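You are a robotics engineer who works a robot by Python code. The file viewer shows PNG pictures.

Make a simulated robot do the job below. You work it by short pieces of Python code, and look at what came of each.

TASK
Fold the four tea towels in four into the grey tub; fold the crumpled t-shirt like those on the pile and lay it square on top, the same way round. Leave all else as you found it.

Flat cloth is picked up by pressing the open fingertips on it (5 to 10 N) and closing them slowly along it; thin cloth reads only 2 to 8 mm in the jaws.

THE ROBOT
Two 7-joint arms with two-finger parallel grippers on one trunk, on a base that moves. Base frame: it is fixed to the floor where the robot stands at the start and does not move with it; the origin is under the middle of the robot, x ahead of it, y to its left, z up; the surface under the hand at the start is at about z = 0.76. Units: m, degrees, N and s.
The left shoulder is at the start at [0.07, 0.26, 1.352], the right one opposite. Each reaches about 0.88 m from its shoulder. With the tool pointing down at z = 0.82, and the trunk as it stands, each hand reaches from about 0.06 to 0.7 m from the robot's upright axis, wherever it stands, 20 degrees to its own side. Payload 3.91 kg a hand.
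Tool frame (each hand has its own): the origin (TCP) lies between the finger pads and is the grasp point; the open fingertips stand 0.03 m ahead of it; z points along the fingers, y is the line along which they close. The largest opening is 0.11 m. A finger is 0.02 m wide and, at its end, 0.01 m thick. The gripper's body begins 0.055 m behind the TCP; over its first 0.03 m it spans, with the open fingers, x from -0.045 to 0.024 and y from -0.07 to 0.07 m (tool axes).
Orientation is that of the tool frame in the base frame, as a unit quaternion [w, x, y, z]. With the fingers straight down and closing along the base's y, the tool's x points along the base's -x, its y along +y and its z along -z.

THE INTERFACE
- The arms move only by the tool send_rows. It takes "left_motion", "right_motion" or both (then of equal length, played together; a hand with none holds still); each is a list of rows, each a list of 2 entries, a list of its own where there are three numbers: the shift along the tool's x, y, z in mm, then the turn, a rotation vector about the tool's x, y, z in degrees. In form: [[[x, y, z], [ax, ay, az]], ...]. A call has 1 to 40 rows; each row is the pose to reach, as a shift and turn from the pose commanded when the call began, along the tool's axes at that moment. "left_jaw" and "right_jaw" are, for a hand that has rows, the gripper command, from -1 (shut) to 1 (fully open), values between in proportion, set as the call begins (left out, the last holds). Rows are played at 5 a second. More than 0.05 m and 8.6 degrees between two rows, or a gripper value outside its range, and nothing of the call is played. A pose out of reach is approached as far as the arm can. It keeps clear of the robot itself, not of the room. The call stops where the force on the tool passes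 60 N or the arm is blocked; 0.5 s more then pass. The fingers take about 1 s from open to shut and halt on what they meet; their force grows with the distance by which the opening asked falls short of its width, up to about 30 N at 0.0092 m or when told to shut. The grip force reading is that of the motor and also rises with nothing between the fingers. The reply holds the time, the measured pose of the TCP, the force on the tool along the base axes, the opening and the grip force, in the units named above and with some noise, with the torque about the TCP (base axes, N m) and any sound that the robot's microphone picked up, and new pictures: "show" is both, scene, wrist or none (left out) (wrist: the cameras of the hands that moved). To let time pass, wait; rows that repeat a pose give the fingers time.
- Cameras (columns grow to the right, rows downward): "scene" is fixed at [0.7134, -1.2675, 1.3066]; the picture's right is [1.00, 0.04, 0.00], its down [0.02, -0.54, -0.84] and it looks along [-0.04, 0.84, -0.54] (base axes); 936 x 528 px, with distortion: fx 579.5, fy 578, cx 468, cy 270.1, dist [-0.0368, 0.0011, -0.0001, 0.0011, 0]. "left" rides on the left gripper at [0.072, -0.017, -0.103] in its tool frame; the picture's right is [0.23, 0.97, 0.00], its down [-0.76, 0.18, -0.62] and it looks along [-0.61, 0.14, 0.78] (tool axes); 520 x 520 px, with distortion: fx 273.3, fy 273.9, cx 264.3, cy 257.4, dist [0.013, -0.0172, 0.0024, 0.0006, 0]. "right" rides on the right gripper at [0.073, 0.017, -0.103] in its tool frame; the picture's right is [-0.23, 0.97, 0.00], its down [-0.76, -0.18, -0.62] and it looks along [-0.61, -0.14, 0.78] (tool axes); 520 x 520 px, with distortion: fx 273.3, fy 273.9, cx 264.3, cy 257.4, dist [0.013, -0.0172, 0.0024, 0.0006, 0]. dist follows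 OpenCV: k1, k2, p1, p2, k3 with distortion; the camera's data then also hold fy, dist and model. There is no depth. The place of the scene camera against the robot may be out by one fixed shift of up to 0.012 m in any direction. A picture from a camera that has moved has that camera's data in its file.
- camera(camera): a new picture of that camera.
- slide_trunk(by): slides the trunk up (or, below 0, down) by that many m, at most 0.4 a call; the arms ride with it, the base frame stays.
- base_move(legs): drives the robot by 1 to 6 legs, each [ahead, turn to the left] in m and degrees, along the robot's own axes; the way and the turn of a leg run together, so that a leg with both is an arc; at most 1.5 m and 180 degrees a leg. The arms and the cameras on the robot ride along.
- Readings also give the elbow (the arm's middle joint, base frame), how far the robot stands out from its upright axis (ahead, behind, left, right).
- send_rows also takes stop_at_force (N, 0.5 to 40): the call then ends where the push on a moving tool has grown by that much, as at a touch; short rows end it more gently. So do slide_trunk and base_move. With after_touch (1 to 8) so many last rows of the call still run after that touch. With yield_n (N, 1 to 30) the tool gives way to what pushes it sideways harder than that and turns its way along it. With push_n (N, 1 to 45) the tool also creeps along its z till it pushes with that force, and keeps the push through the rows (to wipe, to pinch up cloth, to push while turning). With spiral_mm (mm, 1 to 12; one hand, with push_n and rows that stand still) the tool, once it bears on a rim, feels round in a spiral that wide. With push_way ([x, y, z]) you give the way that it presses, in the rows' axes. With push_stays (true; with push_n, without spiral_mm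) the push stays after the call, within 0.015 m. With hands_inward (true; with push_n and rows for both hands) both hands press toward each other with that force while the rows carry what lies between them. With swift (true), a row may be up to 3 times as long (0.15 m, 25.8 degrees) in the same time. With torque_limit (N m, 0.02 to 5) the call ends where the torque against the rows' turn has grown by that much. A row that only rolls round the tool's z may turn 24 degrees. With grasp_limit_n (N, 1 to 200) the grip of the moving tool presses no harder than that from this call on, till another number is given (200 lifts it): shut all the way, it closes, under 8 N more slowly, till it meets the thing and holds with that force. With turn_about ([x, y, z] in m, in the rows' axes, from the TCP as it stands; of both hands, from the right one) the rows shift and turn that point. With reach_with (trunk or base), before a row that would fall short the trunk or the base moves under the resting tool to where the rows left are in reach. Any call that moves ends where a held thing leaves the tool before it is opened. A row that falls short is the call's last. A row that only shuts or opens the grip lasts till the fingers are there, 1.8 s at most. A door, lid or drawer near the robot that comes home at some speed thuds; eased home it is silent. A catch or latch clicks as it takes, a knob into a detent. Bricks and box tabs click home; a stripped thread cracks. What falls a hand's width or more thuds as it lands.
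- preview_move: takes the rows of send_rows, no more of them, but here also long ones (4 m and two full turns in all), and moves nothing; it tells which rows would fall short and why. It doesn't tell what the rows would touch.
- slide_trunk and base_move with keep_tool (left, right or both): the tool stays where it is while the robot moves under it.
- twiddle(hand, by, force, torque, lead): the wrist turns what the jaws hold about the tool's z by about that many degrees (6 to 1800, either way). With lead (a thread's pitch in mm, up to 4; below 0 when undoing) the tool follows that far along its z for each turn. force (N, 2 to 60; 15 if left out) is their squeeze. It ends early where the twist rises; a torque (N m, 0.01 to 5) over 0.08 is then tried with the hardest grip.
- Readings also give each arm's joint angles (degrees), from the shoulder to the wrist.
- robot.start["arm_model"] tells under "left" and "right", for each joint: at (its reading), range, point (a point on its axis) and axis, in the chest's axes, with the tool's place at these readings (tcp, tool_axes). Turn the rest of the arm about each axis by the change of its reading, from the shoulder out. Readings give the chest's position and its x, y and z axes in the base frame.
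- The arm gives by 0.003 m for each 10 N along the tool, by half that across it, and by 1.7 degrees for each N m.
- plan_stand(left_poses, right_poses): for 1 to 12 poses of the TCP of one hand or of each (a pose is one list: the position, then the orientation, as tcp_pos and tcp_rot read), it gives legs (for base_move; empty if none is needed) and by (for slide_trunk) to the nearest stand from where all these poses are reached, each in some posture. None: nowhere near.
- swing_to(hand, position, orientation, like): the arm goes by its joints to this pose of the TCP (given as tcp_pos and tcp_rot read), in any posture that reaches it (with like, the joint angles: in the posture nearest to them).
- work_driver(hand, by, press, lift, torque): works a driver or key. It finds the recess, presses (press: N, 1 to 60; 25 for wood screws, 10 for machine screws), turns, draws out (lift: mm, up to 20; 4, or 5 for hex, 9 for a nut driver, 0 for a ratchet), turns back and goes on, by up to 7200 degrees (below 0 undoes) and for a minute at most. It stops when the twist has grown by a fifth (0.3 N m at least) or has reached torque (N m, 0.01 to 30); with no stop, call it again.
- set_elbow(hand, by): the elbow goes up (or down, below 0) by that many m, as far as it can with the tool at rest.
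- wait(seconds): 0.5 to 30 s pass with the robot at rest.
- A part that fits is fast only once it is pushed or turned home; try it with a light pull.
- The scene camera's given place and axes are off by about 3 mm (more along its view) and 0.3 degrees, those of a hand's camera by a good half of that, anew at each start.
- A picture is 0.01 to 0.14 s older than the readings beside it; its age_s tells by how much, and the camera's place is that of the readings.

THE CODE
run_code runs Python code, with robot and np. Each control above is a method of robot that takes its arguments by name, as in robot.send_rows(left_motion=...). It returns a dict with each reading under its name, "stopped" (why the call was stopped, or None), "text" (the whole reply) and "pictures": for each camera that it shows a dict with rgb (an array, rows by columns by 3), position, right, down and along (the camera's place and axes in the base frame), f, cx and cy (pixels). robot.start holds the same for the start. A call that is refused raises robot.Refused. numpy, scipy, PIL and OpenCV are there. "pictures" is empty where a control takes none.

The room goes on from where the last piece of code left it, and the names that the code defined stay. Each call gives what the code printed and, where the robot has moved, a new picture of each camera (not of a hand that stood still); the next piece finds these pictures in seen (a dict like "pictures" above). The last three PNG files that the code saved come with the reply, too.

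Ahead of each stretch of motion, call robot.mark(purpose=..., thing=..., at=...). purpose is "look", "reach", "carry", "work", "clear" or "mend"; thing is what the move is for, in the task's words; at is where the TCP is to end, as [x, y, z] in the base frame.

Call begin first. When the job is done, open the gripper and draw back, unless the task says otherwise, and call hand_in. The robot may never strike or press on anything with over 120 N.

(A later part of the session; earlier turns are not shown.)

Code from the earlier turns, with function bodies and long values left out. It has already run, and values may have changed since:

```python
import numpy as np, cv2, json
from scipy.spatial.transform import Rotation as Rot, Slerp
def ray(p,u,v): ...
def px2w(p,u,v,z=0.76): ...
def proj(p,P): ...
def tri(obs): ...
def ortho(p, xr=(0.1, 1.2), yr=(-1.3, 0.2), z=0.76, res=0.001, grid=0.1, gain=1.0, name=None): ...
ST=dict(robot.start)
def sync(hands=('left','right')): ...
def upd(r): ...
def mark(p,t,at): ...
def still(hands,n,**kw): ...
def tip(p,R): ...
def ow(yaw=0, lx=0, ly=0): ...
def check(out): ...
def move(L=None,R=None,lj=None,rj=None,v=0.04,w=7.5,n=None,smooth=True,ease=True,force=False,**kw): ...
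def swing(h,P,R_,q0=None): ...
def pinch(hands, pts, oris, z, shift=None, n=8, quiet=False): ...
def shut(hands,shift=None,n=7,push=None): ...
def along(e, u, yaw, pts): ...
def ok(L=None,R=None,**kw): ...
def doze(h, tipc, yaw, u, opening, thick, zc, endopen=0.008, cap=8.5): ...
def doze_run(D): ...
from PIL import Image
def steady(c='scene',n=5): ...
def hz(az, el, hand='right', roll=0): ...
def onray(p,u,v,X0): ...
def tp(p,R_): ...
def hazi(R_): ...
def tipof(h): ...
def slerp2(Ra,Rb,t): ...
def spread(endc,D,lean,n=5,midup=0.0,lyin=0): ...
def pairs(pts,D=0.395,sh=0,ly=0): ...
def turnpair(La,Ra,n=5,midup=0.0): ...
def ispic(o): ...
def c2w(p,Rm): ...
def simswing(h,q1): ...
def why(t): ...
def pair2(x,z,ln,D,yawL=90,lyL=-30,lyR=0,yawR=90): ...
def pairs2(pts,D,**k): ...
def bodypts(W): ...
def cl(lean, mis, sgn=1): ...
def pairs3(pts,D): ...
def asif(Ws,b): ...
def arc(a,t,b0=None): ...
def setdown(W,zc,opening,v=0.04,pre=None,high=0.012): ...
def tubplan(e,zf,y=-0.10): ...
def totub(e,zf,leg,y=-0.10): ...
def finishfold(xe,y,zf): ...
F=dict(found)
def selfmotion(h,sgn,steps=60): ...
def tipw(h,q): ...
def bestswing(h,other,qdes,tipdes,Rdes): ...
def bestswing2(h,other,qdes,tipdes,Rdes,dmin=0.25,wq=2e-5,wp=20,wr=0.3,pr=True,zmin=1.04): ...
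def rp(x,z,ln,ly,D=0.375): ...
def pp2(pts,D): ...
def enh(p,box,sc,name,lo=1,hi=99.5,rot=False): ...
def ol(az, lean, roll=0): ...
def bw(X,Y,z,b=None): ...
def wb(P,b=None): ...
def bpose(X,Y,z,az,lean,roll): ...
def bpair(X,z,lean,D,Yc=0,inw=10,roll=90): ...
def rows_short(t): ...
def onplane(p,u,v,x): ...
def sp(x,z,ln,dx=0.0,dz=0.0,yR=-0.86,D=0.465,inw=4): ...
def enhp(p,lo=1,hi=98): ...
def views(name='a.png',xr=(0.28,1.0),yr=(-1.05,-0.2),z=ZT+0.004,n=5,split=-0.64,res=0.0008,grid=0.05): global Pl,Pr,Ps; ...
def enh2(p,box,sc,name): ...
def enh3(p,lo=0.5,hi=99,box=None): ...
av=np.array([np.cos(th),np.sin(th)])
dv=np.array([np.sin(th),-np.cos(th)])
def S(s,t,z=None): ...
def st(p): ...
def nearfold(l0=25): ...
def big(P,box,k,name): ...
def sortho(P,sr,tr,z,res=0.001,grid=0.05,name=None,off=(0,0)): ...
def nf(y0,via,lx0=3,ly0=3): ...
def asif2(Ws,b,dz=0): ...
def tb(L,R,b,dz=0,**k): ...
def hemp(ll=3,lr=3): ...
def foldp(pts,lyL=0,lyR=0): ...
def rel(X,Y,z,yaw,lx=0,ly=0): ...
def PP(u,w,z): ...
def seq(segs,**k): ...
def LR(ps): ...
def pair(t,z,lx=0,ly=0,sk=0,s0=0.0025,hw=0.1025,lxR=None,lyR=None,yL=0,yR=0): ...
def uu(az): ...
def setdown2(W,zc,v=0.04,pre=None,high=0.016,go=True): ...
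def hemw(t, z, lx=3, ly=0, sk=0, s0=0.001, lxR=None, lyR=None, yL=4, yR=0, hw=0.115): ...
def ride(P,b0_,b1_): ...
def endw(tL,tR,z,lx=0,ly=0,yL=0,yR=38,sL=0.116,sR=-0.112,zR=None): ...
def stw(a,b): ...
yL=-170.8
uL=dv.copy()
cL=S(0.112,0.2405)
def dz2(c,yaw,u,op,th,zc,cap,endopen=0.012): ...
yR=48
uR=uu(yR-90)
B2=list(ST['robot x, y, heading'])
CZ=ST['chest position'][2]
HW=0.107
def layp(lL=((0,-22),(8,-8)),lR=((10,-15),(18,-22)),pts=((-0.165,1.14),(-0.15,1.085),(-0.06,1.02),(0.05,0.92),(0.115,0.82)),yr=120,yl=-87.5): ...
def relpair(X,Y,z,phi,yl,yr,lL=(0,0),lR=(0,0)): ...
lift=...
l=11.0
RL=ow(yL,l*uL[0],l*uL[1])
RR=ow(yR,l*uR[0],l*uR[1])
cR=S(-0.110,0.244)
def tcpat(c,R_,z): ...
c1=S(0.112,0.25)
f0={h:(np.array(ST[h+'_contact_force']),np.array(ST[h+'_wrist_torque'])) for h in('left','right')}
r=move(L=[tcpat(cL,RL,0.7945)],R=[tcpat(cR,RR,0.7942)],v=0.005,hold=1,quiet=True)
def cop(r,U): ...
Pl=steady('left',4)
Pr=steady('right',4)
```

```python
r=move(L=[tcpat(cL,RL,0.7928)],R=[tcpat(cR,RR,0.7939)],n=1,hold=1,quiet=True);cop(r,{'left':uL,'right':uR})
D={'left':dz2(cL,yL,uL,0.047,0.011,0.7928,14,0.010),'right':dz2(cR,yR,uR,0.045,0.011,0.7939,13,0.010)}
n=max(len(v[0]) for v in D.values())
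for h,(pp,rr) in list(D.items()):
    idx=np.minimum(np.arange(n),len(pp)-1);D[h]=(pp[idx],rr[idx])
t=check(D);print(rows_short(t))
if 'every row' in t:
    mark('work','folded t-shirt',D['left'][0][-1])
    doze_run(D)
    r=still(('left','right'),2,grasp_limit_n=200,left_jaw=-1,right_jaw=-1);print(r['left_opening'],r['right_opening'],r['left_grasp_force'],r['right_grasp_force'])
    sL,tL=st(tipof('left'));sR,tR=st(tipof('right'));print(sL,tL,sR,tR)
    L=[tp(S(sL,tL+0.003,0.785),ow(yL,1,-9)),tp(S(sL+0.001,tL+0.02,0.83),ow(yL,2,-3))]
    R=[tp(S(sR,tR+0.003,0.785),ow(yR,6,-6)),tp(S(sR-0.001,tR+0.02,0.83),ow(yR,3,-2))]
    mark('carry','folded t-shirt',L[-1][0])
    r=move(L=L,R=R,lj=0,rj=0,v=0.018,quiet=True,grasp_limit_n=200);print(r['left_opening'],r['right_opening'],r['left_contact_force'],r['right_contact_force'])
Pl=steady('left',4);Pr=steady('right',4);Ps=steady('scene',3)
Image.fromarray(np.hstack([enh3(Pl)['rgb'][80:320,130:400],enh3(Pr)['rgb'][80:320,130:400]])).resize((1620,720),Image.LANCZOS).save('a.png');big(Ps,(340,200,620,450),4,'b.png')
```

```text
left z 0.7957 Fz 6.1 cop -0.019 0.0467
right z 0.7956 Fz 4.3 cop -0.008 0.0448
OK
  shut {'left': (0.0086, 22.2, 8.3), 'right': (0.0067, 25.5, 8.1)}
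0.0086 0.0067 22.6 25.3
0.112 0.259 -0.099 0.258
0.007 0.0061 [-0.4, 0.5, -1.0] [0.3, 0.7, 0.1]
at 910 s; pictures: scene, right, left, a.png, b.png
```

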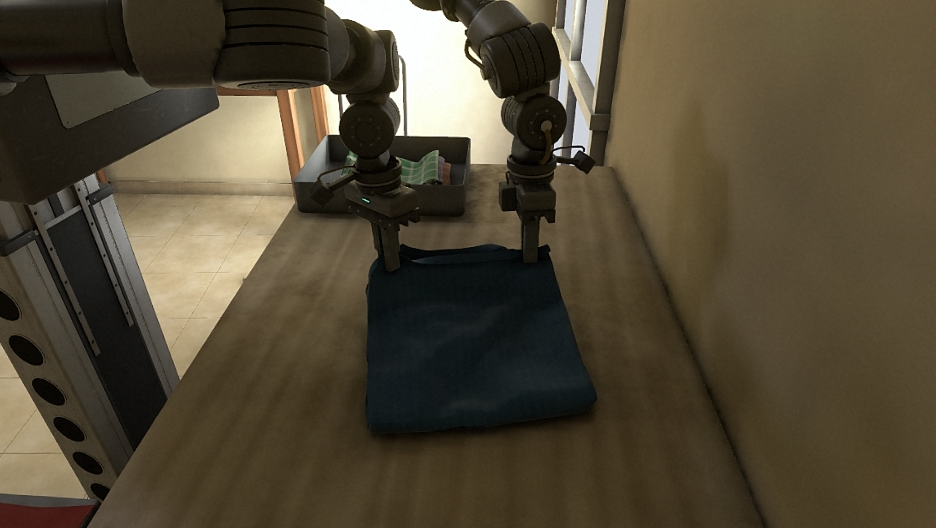

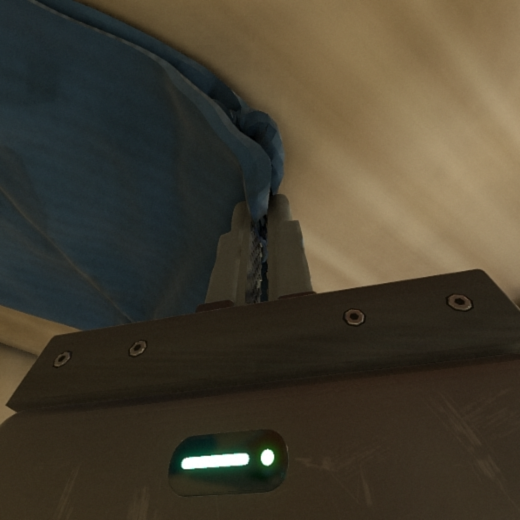

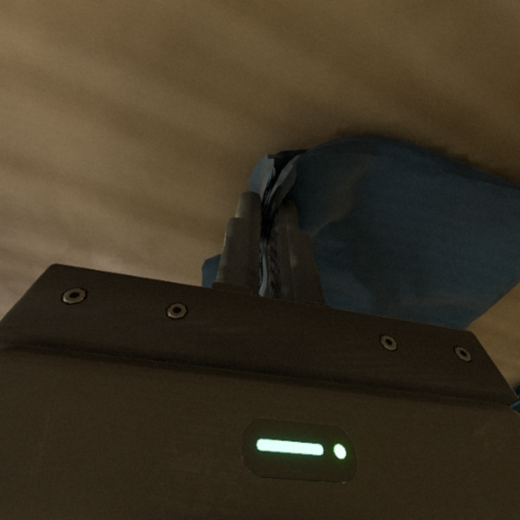

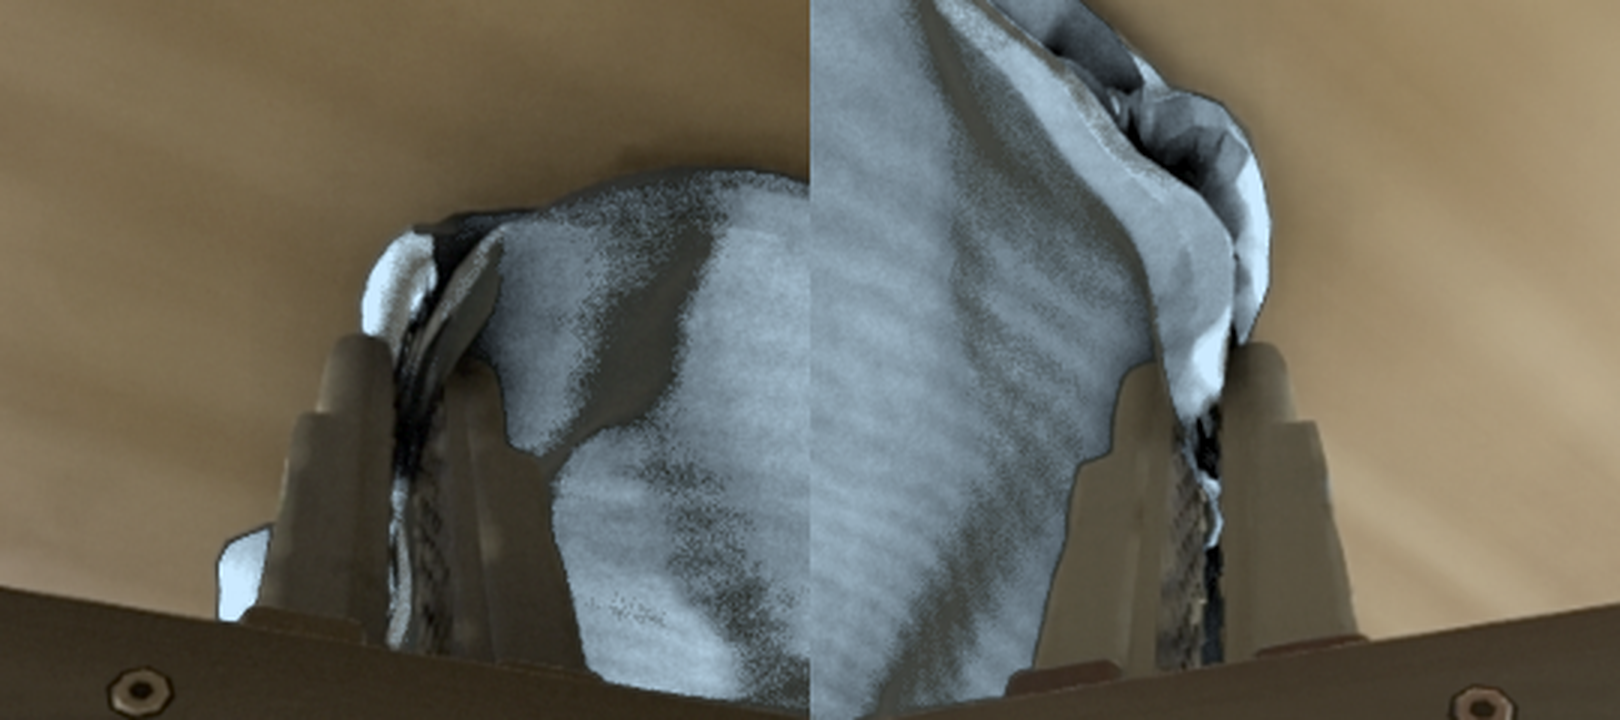

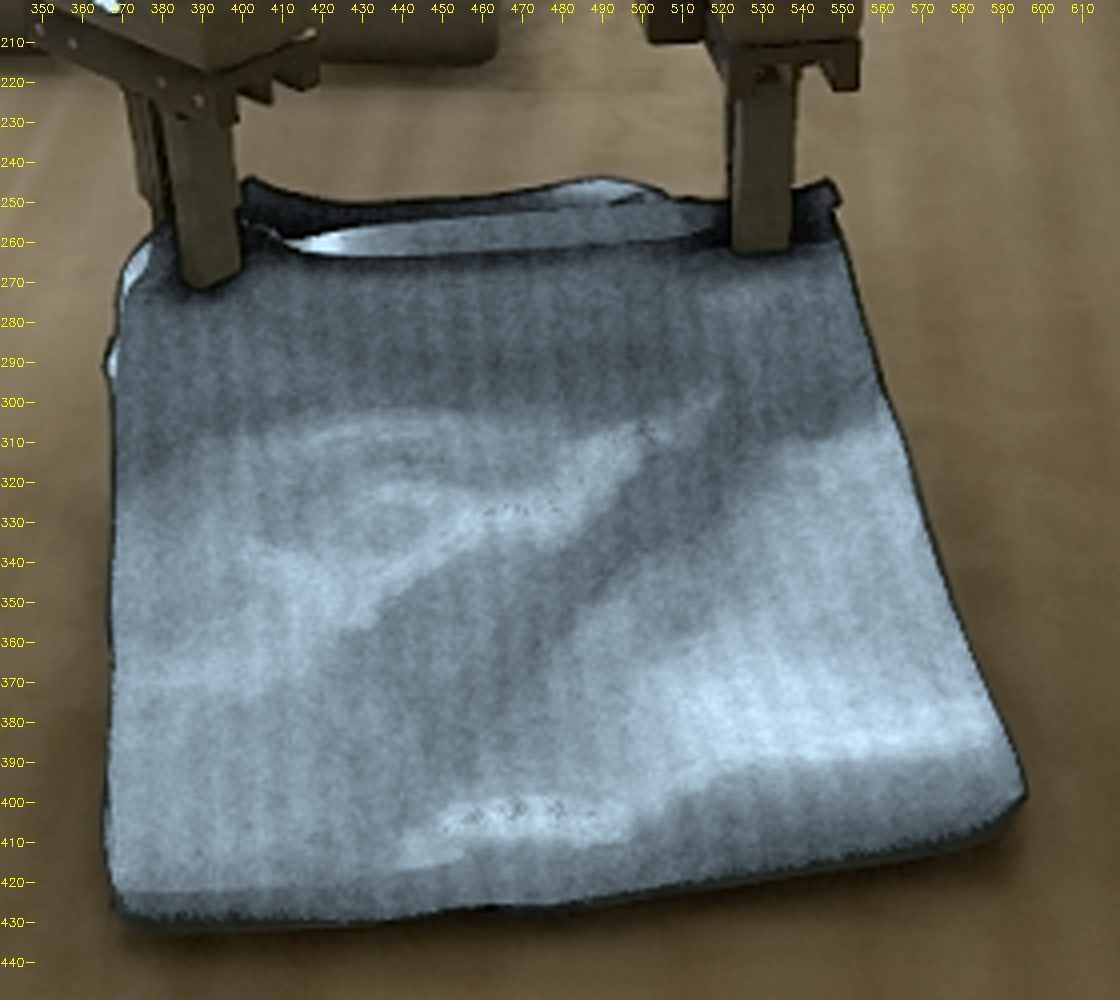

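```python
def rayb(u,v,b):
    o=np.array(Ps['position']);d_=ray(Ps,u,v);Rz=Rot.from_euler('z',-b[2],degrees=True);return Rz.apply(o-[b[0],b[1],0]),Rz.apply(d_)
def tri_b(obs):
    A=np.zeros((3,3));c=np.zeros(3)
    for u,v,b in obs:
        o,d_=rayb(u,v,b);Mx=np.eye(3)-np.outer(d_,d_);A+=Mx;c+=Mx@o
    return np.linalg.solve(A,c)
cfl=tri_b([(201,201,(0.2418,-0.5881,-38.4)),(113,190,B2)]);cfr=tri_b([(62,252,(0.2418,-0.5881,-38.4)),(3,252,B2)]);print(cfl.round(3),cfr.round(3))
legs=[[0.14,-39.6]];B3=arc(*legs[0],B2);print(np.round(B3,3),bw(*cfl,B3).round(3),bw(*cfl,(0.2418,-0.5881,-38.4)).round(3))
HW=0.1065
up=0.045
lift=[(tp(S(0.113,0.325,0.905),ow(-170.8,5,0)),tp(S(-0.10,0.324,0.905),ow(48,3,0))),(tp(S(0.108,0.385,1.0),ow(-168,10,0)),tp(S(-0.105,0.39,1.0),ow(50,5,0))),
      relpair(0.55,0.03,1.085,32,-147,70,(12,0),(8,0)),relpair(0.53,-0.04,1.10,65,-115,98,(10,-3),(10,0)),relpair(0.52,-0.14,1.10,105,-75,135,(12,-8),(14,0))]
l1,r1=LR(lift);l2,r2=layp(pts=((-0.165,1.145),(-0.15,1.085),(-0.06,1.02),(0.05,0.92),(0.115,0.82)))
print(seq([(B2,0,l1,r1),(B3,up,l2,r2)]))
print(rows_short(ok(L=l1+asif2(l2[:1],B3,up),R=r1+asif2(r2[:1],B3,up))[1]))
```

```text
[-0.07   0.107  0.9  ] [-0.08  -0.098  0.896]
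[  0.243  -0.606 -51.   ] [ 0.282 -0.485  0.9  ] [ 0.253 -0.461  0.9  ]
(True, 'OK')
OK
at 910 s; pictures: scene
```

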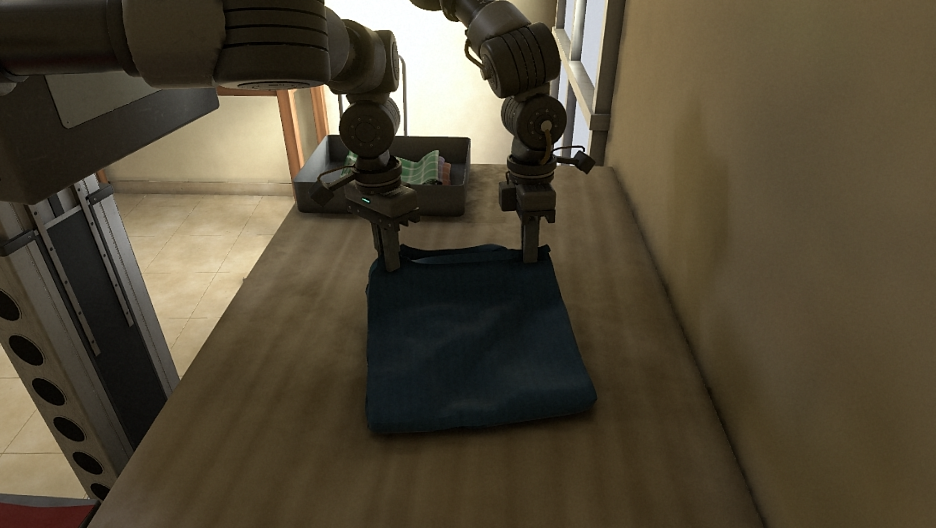

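```python
legs=[[0.128,-39.0]];B3=arc(*legs[0],B2);print(np.round(B3,3),bw(*cfl,B3).round(3))
for up in (0.0,0.03,0.045):
    print(up,seq([(B2,0,l1,r1),(B3,up,l2,r2)]))
def cover(P,pts):
    o=np.array(P['position']);al=np.array(P['along']);uv=proj(P,pts);H_,W_=P['rgb'].shape[:2]
    return np.mean(((pts-o)@al>0.05)&(((pts-o)@al)/np.linalg.norm(pts-o,axis=1)>0.55)&(uv[:,0]>0)&(uv[:,0]<W_)&(uv[:,1]>0)&(uv[:,1]<(300 if W_==520 else H_)))
g=np.array([[x,y,0.8] for x in np.linspace(-0.1,0.3,6) for y in np.linspace(-1.4,-0.9,6)]);g2=np.array([[x,y,0.8] for x in np.linspace(0.35,0.72,6) for y in np.linspace(-1.31,-1.02,6)])
allp={k:v for k,v in F.items() if isinstance(v,dict) and 'rgb' in v and 'position' in v}
for k,v in list(globals().items()):
    if isinstance(v,dict) and 'rgb' in v and 'position' in v: allp['g.'+k]=v
sc=sorted([(cover(v,g),cover(v,g2),k) for k,v in allp.items()],reverse=True);print(sc[:8]);print(sorted(sc,key=lambda a:-a[1])[:8])
Image.fromarray(np.hstack([cv2.resize(allp[k]['rgb'],(520,520)) for _,_,k in sc[:3]])).save('a.png')
```

```text
[  0.233  -0.599 -50.4  ] [ 0.271 -0.478  0.9  ]
0.0 (True, 'OK')
0.03 (True, 'OK')
0.045 (True, 'OK')
[(np.float64(1.0), np.float64(1.0), 'P5.left'), (np.float64(1.0), np.float64(1.0), 'P4.left'), (np.float64(0.19444444444444445), np.float64(0.0), 'P3.right'), (np.float64(0.1388888888888889), np.float64(1.0), 'g.p'), (np.float64(0.1388888888888889), np.float64(1.0), 'P8.right'), (np.float64(0.1388888888888889), np.float64(1.0), 'P7.left'), (np.float64(0.05555555555555555), np.float64(0.0), 'seen.scene'), (np.float64(0.05555555555555555), np.float64(0.0), 'g.avg')]
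[(np.float64(1.0), np.float64(1.0), 'P5.left'), (np.float64(1.0), np.float64(1.0), 'P4.left'), (np.float64(0.1388888888888889), np.float64(1.0), 'g.p'), (np.float64(0.1388888888888889), np.float64(1.0), 'P8.right'), (np.float64(0.1388888888888889), np.float64(1.0), 'P7.left'), (np.float64(0.0), np.float64(0.7777777777777778), 'P6.left'), (np.float64(0.0), np.float64(0.5833333333333334), 'P.left'), (np.float64(0.0), np.float64(0.5555555555555556), 'T1.right')]
at 910 s; pictures: scene, a.png
```

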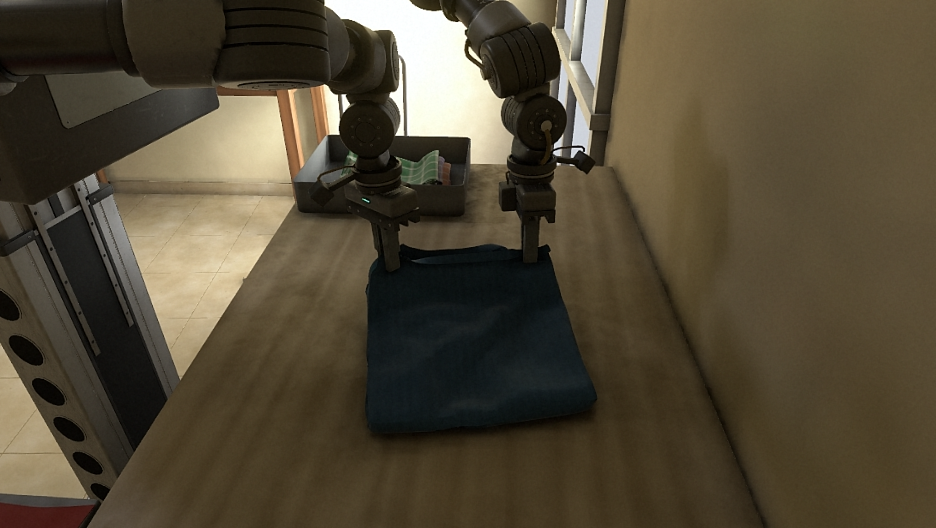

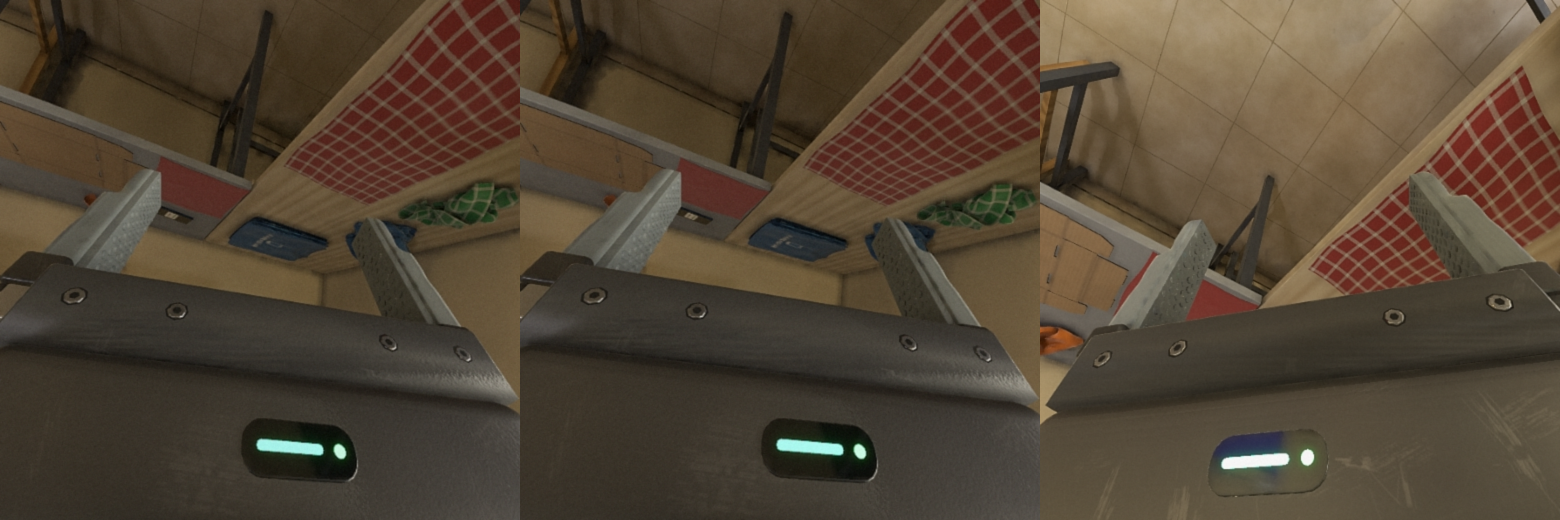

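```python
mark('carry','folded t-shirt',l1[3][0])
r=move(L=l1[:4],R=r1[:4],lj=0,rj=0,v=0.03,w=6,quiet=True);print(r['left_opening'],r['right_opening'],r['left_contact_force'],r['right_contact_force'],r['left_joint angles'],r['right_joint angles'],tipof('left'),tipof('right'),r['chest position'])
Pl=steady('left',3);Pr=steady('right',3);Ps=steady('scene',3);big(Ps,(300,60,660,420),3,'b.png')
```

```text
0.007 0.0061 [-0.2, 0.3, -1.1] [0.3, 0.7, -0.3] [124.1, 6.0, -111.1, 86.4, -70.0, 25.3, 56.1] [131.6, 19.7, -111.3, 115.5, -68.3, 22.7, 86.9] [ 0.70003654 -0.59314805  1.1       ] [ 0.57363832 -0.76459043  1.1       ] [0.1255, -0.5338, 1.2062]
at 915 s; pictures: scene, right, left, b.png
```

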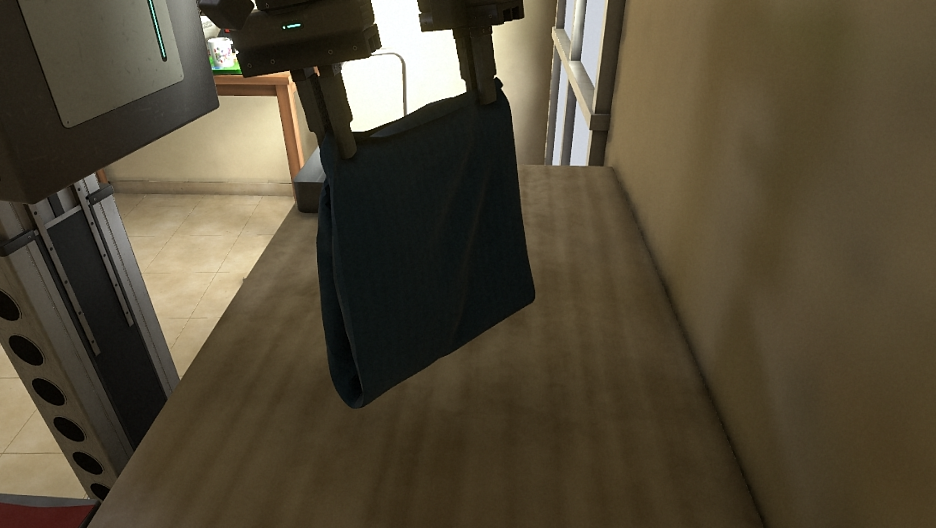

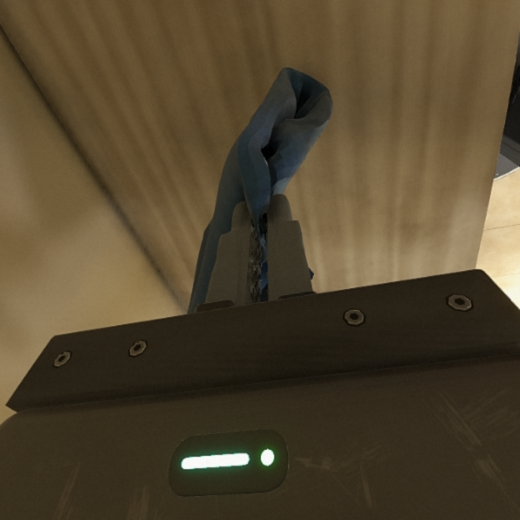

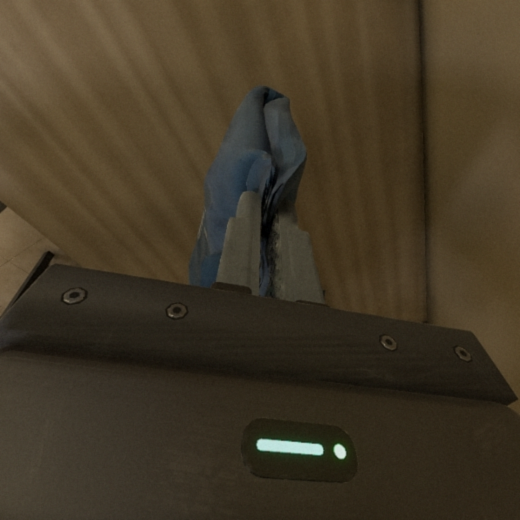

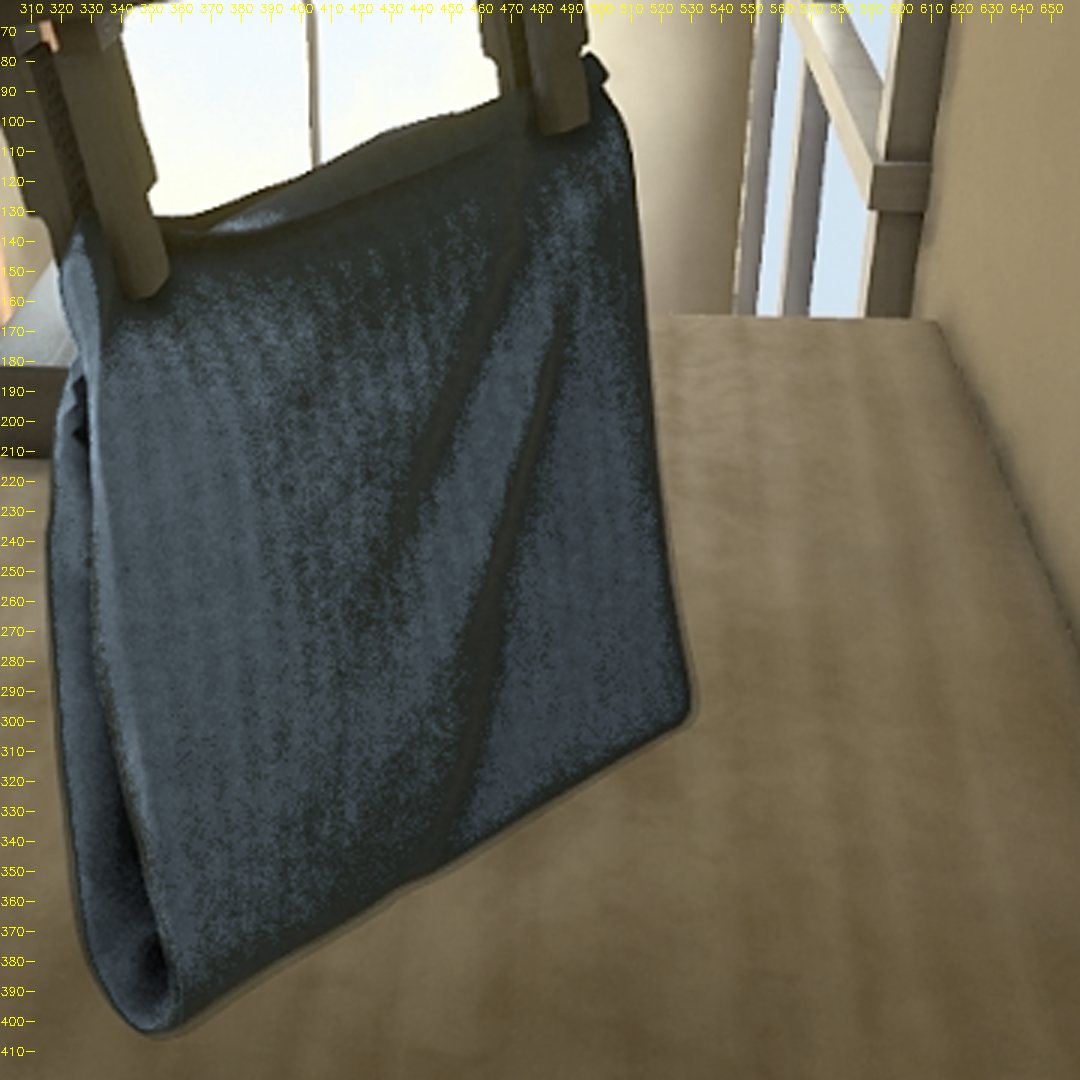

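```python
Pl=steady('left',3);Pr=steady('right',3);Ps=steady('scene',3)
print(tri([(Ps,353,403),(Pr,288,68)]),tri([(Ps,528,299),(Pl,264,87)]))
up=0.04
l2,r2=layp(pts=((-0.165,1.145),(-0.15,1.085),(-0.06,1.02),(0.05,0.92),(0.115,0.82)))
La=l1[4:]+asif2(l2[:1],B3,up);Ra=r1[4:]+asif2(r2[:1],B3,up)
o,t=seq([(B2,0,l1[4:],r1[4:]),(B3,up,l2,r2)]);print(t)
if o:
    mark('carry','folded t-shirt',l2[0][0])
    r=move(L=La,R=Ra,lj=0,rj=0,v=0.03,w=6,quiet=True)
    r=upd(robot.slide_trunk(by=up));sync()
    print(r['left_opening'],r['right_opening'],r['left_joint angles'],r['right_joint angles'],tipof('left'),tipof('right'),r['chest position'],r['right_elbow'])
    PLa=steady('left',4);PRa=steady('right',6);F['pileA.left']=PLa;F['pileA.right']=PRa
    ortho(enh3(PRa),(0.25,0.8),(-1.4,-0.9),z=0.795,res=0.0007,grid=0.05,name='a.png')
```

```text
(array([ 0.57240647, -0.81550241,  0.83686761]), [0.0066, 0.0066]) (array([ 0.76253845, -0.59433095,  0.82215929]), [0.0071, 0.0071])
OK
0.0068 0.0061 [122.4, -19.2, -91.1, 85.0, -71.4, 10.9, 162.4] [132.5, 34.7, -128.7, 96.0, -65.6, 16.5, -22.6] [ 0.5186553  -0.81867873  1.14336912] [ 0.65989504 -0.97743375  1.14267975] [0.126, -0.5341, 1.2458] [0.352, -1.043, 1.451]
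at 922 s; pictures: scene, right, left, a.png
```

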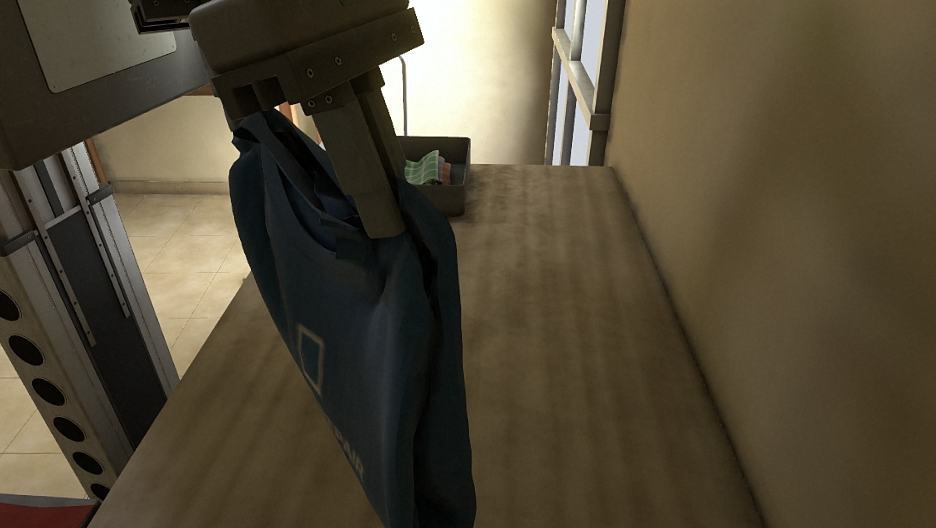

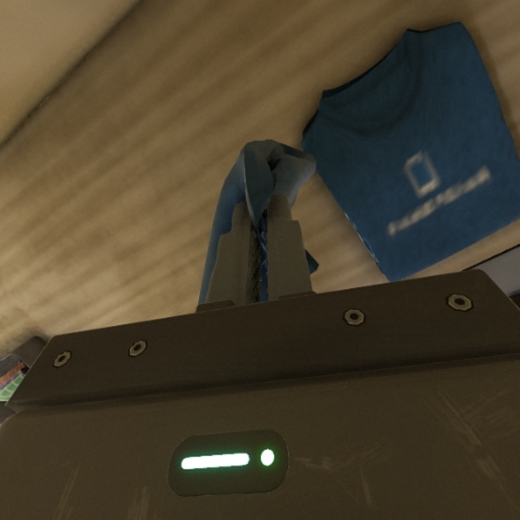

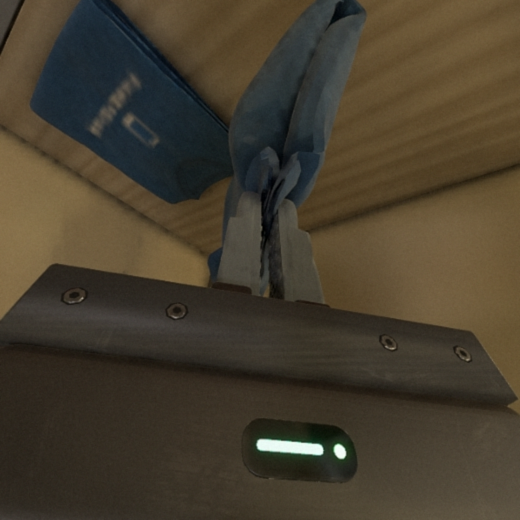

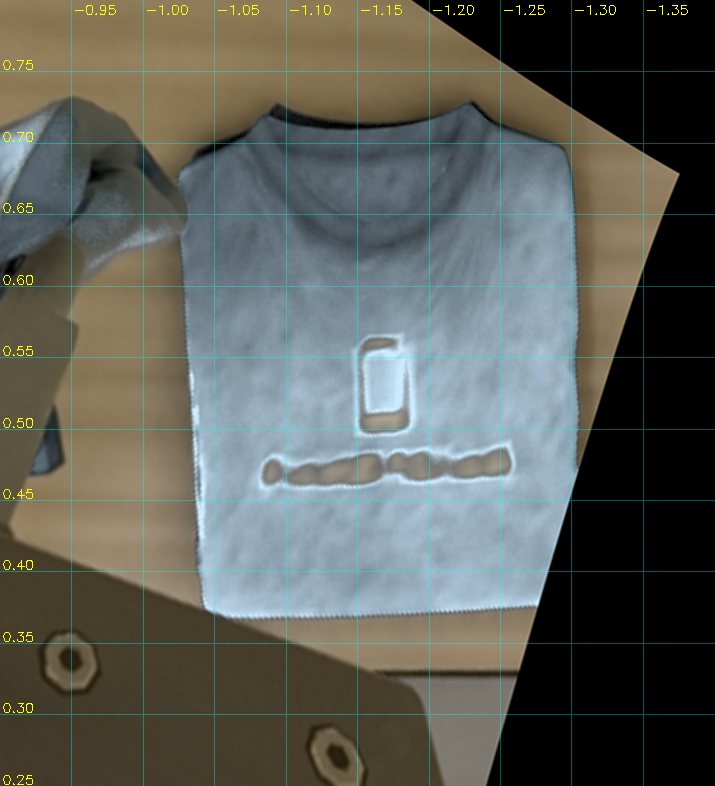

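```python
big(PRa,(280,0,520,300),3,'a.png');big(PLa,(10,0,260,230),4,'b.png')
for n_,a,b in [('icon',(422,174),(141,130)),('textL',(390,230),(135,76)),('textR',(490,174),(95,131)),('shR',(460,22),(172,203)),('neckR',(408,29),(196,197))]:
    X,e=tri([(PRa,*a),(PLa,*b)]);print(n_,X.round(3),e)
print(px2w(PLa,31,106,0.8) if True else '')
```

```text
icon [ 0.526 -1.174  0.783] [0.0004, 0.0004]
textL [ 0.463 -1.088  0.785] [0.0009, 0.0009]
textR [ 0.471 -1.262  0.784] [0.0038, 0.0038]
shR [ 0.696 -1.303  0.781] [0.0006, 0.0006]
neckR [ 0.73  -1.25   0.759] [0.0028, 0.0028]
[ 0.37659791 -1.29022357  0.8       ]
at 922 s; pictures: a.png, b.png
```

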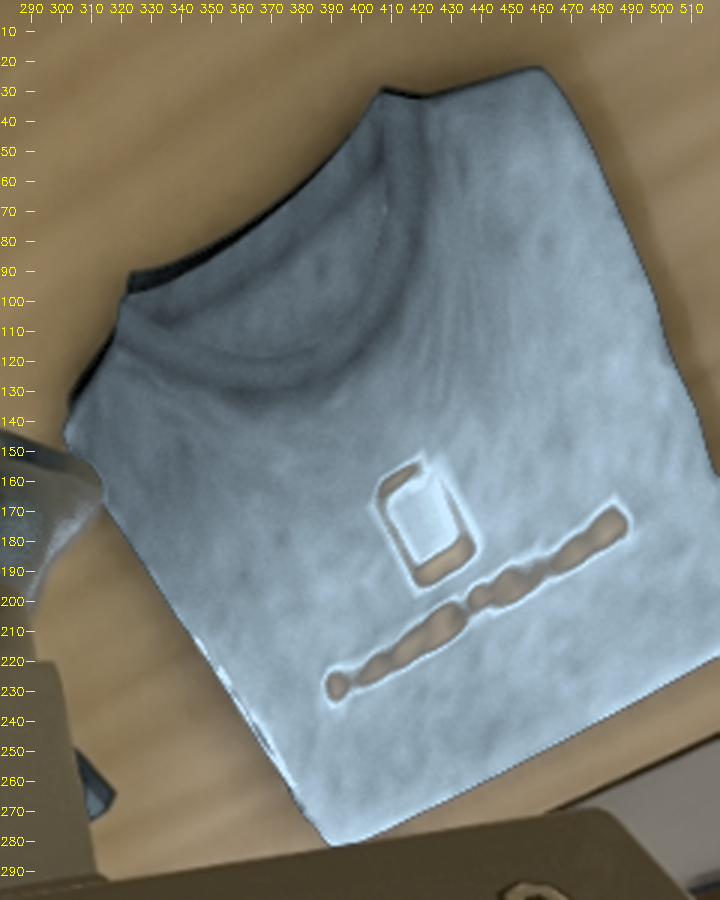

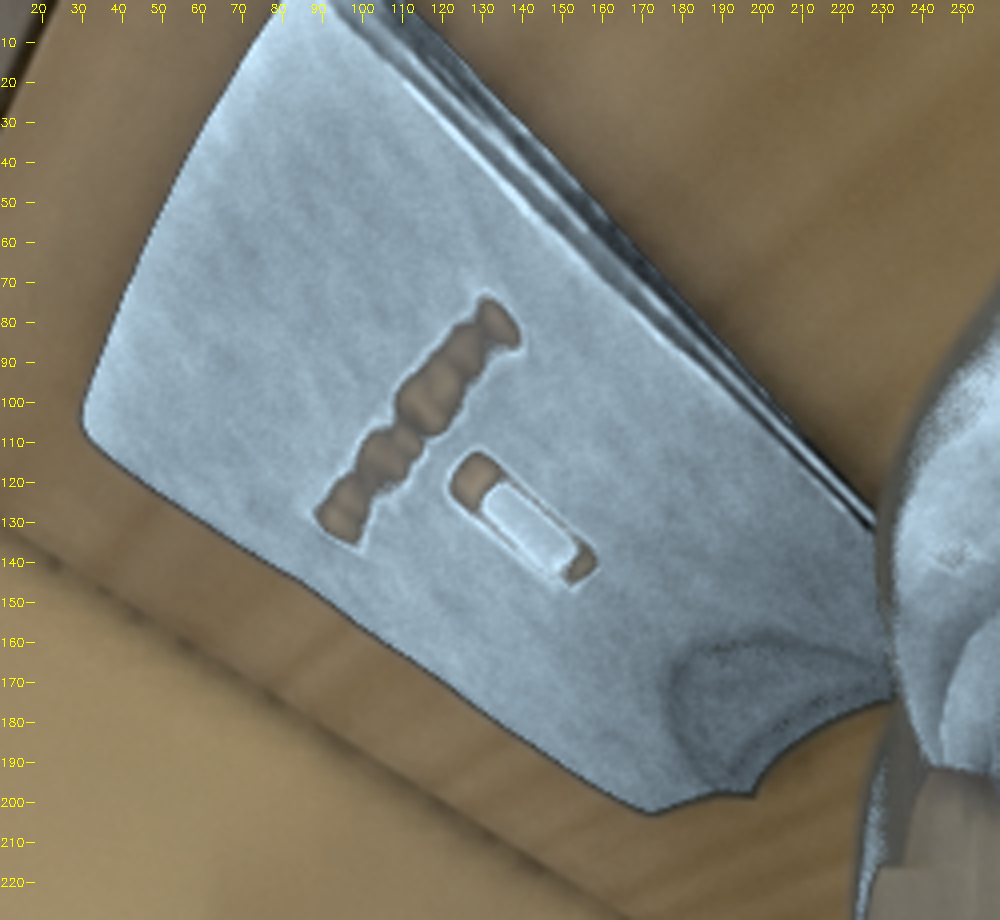

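```python
ZP=0.783
pts={k:px2w(PRa,*v,ZP)[:2] for k,v in dict(nearL=(389,282),nearE=(519,218),shL=(300,142),neckL=(321,98),neckR=(407,30),shR=(462,22),sideR=(519,157),sideL=(345,212)).items()}
pts['nearR']=px2w(PLa,29,108,ZP)[:2];pts['shR2']=px2w(PLa,172,203,ZP)[:2];pts['neckR2']=px2w(PLa,198,198,ZP)[:2]
for k,v in pts.items(): print(k,v.round(3))
az=lambda a,b: np.degrees(np.arctan2(*(b-a)[::-1]))
print(az(pts['nearL'],pts['shL']),az(pts['nearR'],pts['shR']),az(pts['nearE'],pts['nearL'])-90,az(pts['neckR'],pts['neckL'])-90)
a=ortho(enh3(PRa),(0.3,0.8),(-1.4,-0.95),z=ZP,res=0.0008,grid=0.05);b=ortho(enh3(PLa),(0.3,0.8),(-1.4,-0.95),z=ZP,res=0.0008,grid=0.05);Image.fromarray(np.hstack([a,b])).save('a.png')
```

```text
nearL [ 0.367 -1.042]
nearE [ 0.369 -1.282]
shL [ 0.683 -1.027]
neckL [ 0.721 -1.088]
neckR [ 0.729 -1.235]
shR [ 0.695 -1.304]
sideR [ 0.47  -1.312]
sideL [ 0.536 -1.035]
nearR [ 0.374 -1.32 ]
shR2 [ 0.695 -1.302]
neckR2 [ 0.718 -1.225]
2.7795214391139207 2.8294700383981315 0.5225695018207261 3.057023735601632
at 922 s; pictures: a.png
```

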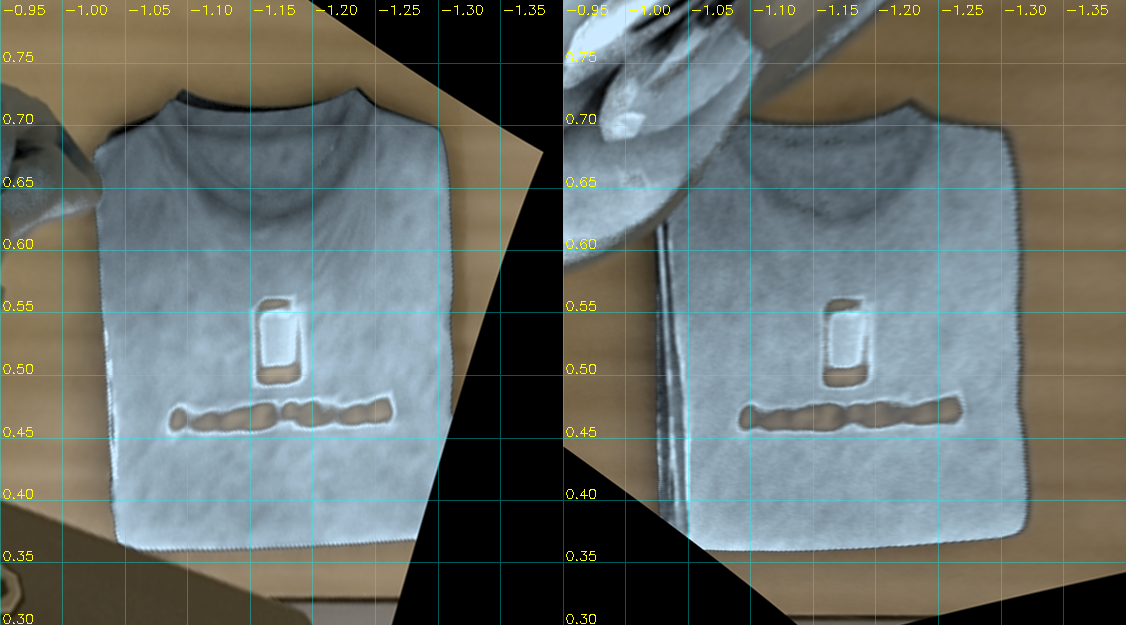

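```python
PA=2.6;pa=uu(PA);pb=uu(PA+90);PC=np.array([0.535,-1.173])
def layw(u,z,f=None,w0=0.0035,lL=((0,-22),(8,-8)),lR=((10,-15),(18,-24)),yr=120,yl=-87.5,du=0):
    f=np.clip((u+0.165)/0.28,0,1) if f is None else f
    a=np.array(lL[0])*(1-f)+np.array(lL[1])*f;c=np.array(lR[0])*(1-f)+np.array(lR[1])*f
    return tp(PP(u+du,w0+HW,z),ow(yl,*a)),tp(PP(u-du,w0-HW,z),ow(yr,*c))
path=[(-0.163,1.10),(-0.15,1.055),(-0.09,1.01),(0.02,0.94),(0.09,0.87),(0.122,0.815)]
l2,r2=LR([layw(*p) for p in path]);print(tb(l2,r2,B3,0))
mark('carry','folded t-shirt',layw(-0.165,1.145)[0][0])
r=upd(robot.base_move(legs=legs));sync();print(r['stopped'],r['robot x, y, heading'],tipof('left'),tipof('right'),r['left_opening'],r['right_opening'])
print(rows_short(ok(L=l2,R=r2)[1]))
Pl=steady('left',4);Pr=steady('right',4)
Image.fromarray(np.hstack([enh3(Pl)['rgb'][:320],enh3(Pr)['rgb'][:320]])).resize((1560,480),Image.LANCZOS).save('a.png')
```

```text
(True, 'OK')
None [0.2314, -0.5977, -50.5] [ 0.35553447 -1.06700851  1.14447258] [ 0.36502173 -1.27900433  1.14306211] 0.0068 0.0061
OK
at 929 s; pictures: scene, right, left, a.png
```

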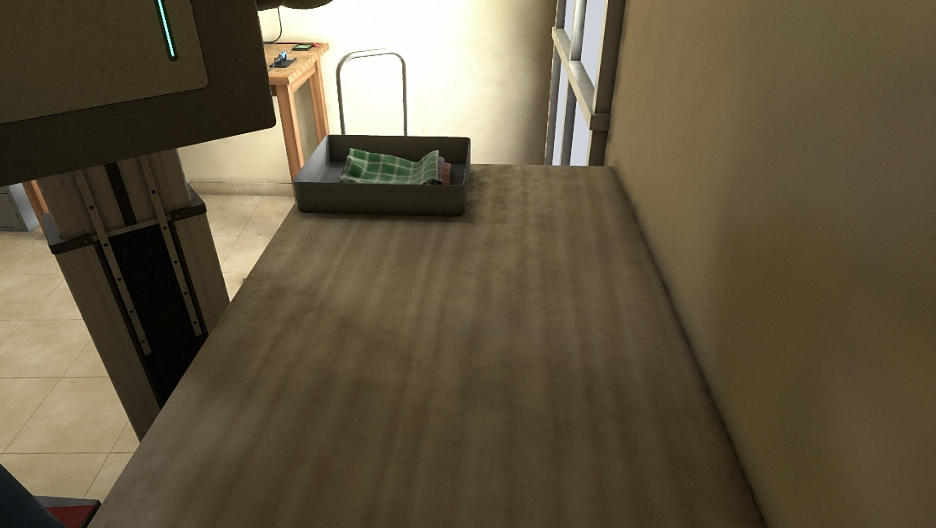

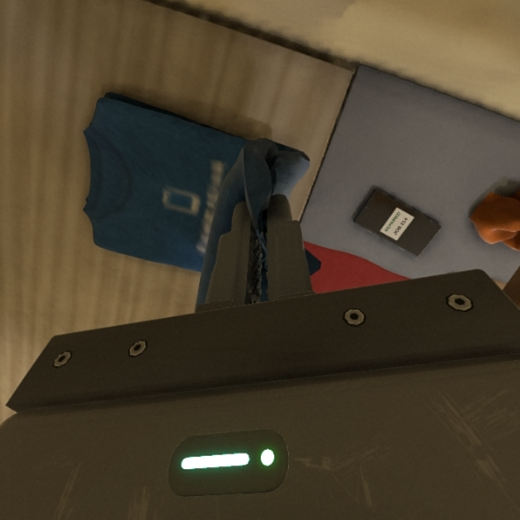

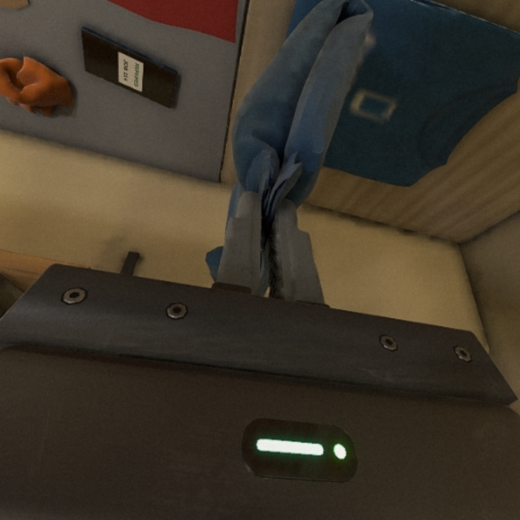

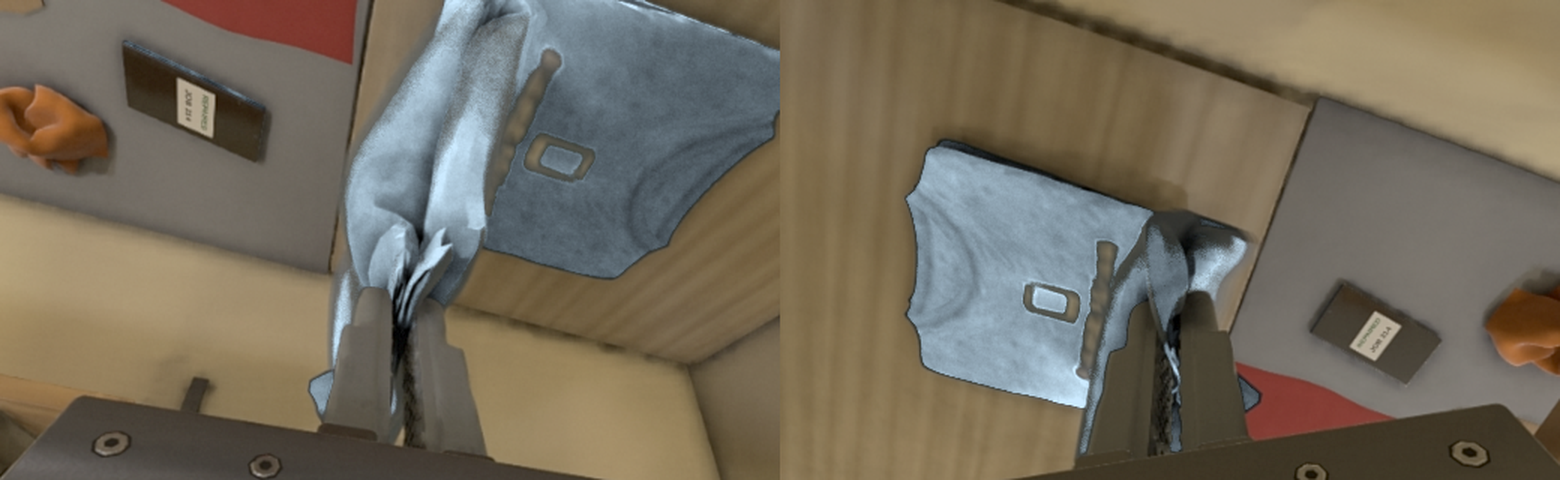

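```python
print(px2w(Pl,347,2,0.865),px2w(Pr,270,150,0.865),px2w(Pr,268,141,0.865))
print(tri([(Pl,373,105),(Pr,180,201)]))
a=ortho(enh3(Pr),(0.28,0.78),(-1.4,-0.95),z=ZP,res=0.0008,grid=0.05);b=ortho(enh3(Pl),(0.28,0.78),(-1.4,-0.95),z=ZP,res=0.0008,grid=0.05);Image.fromarray(np.hstack([a,b])).save('a.png')
big(Pr,(200,110,340,250),6,'b.png');F['pileB.right']=Pr;F['pileB.left']=Pl
```

```text
[ 0.4088588  -1.04435635  0.865     ] [ 0.39209137 -1.30520434  0.865     ] [ 0.39855159 -1.31584275  0.865     ]
(array([ 0.52960832, -1.16827097,  0.78924462]), [0.0027, 0.0027])
at 929 s; pictures: a.png, b.png
```

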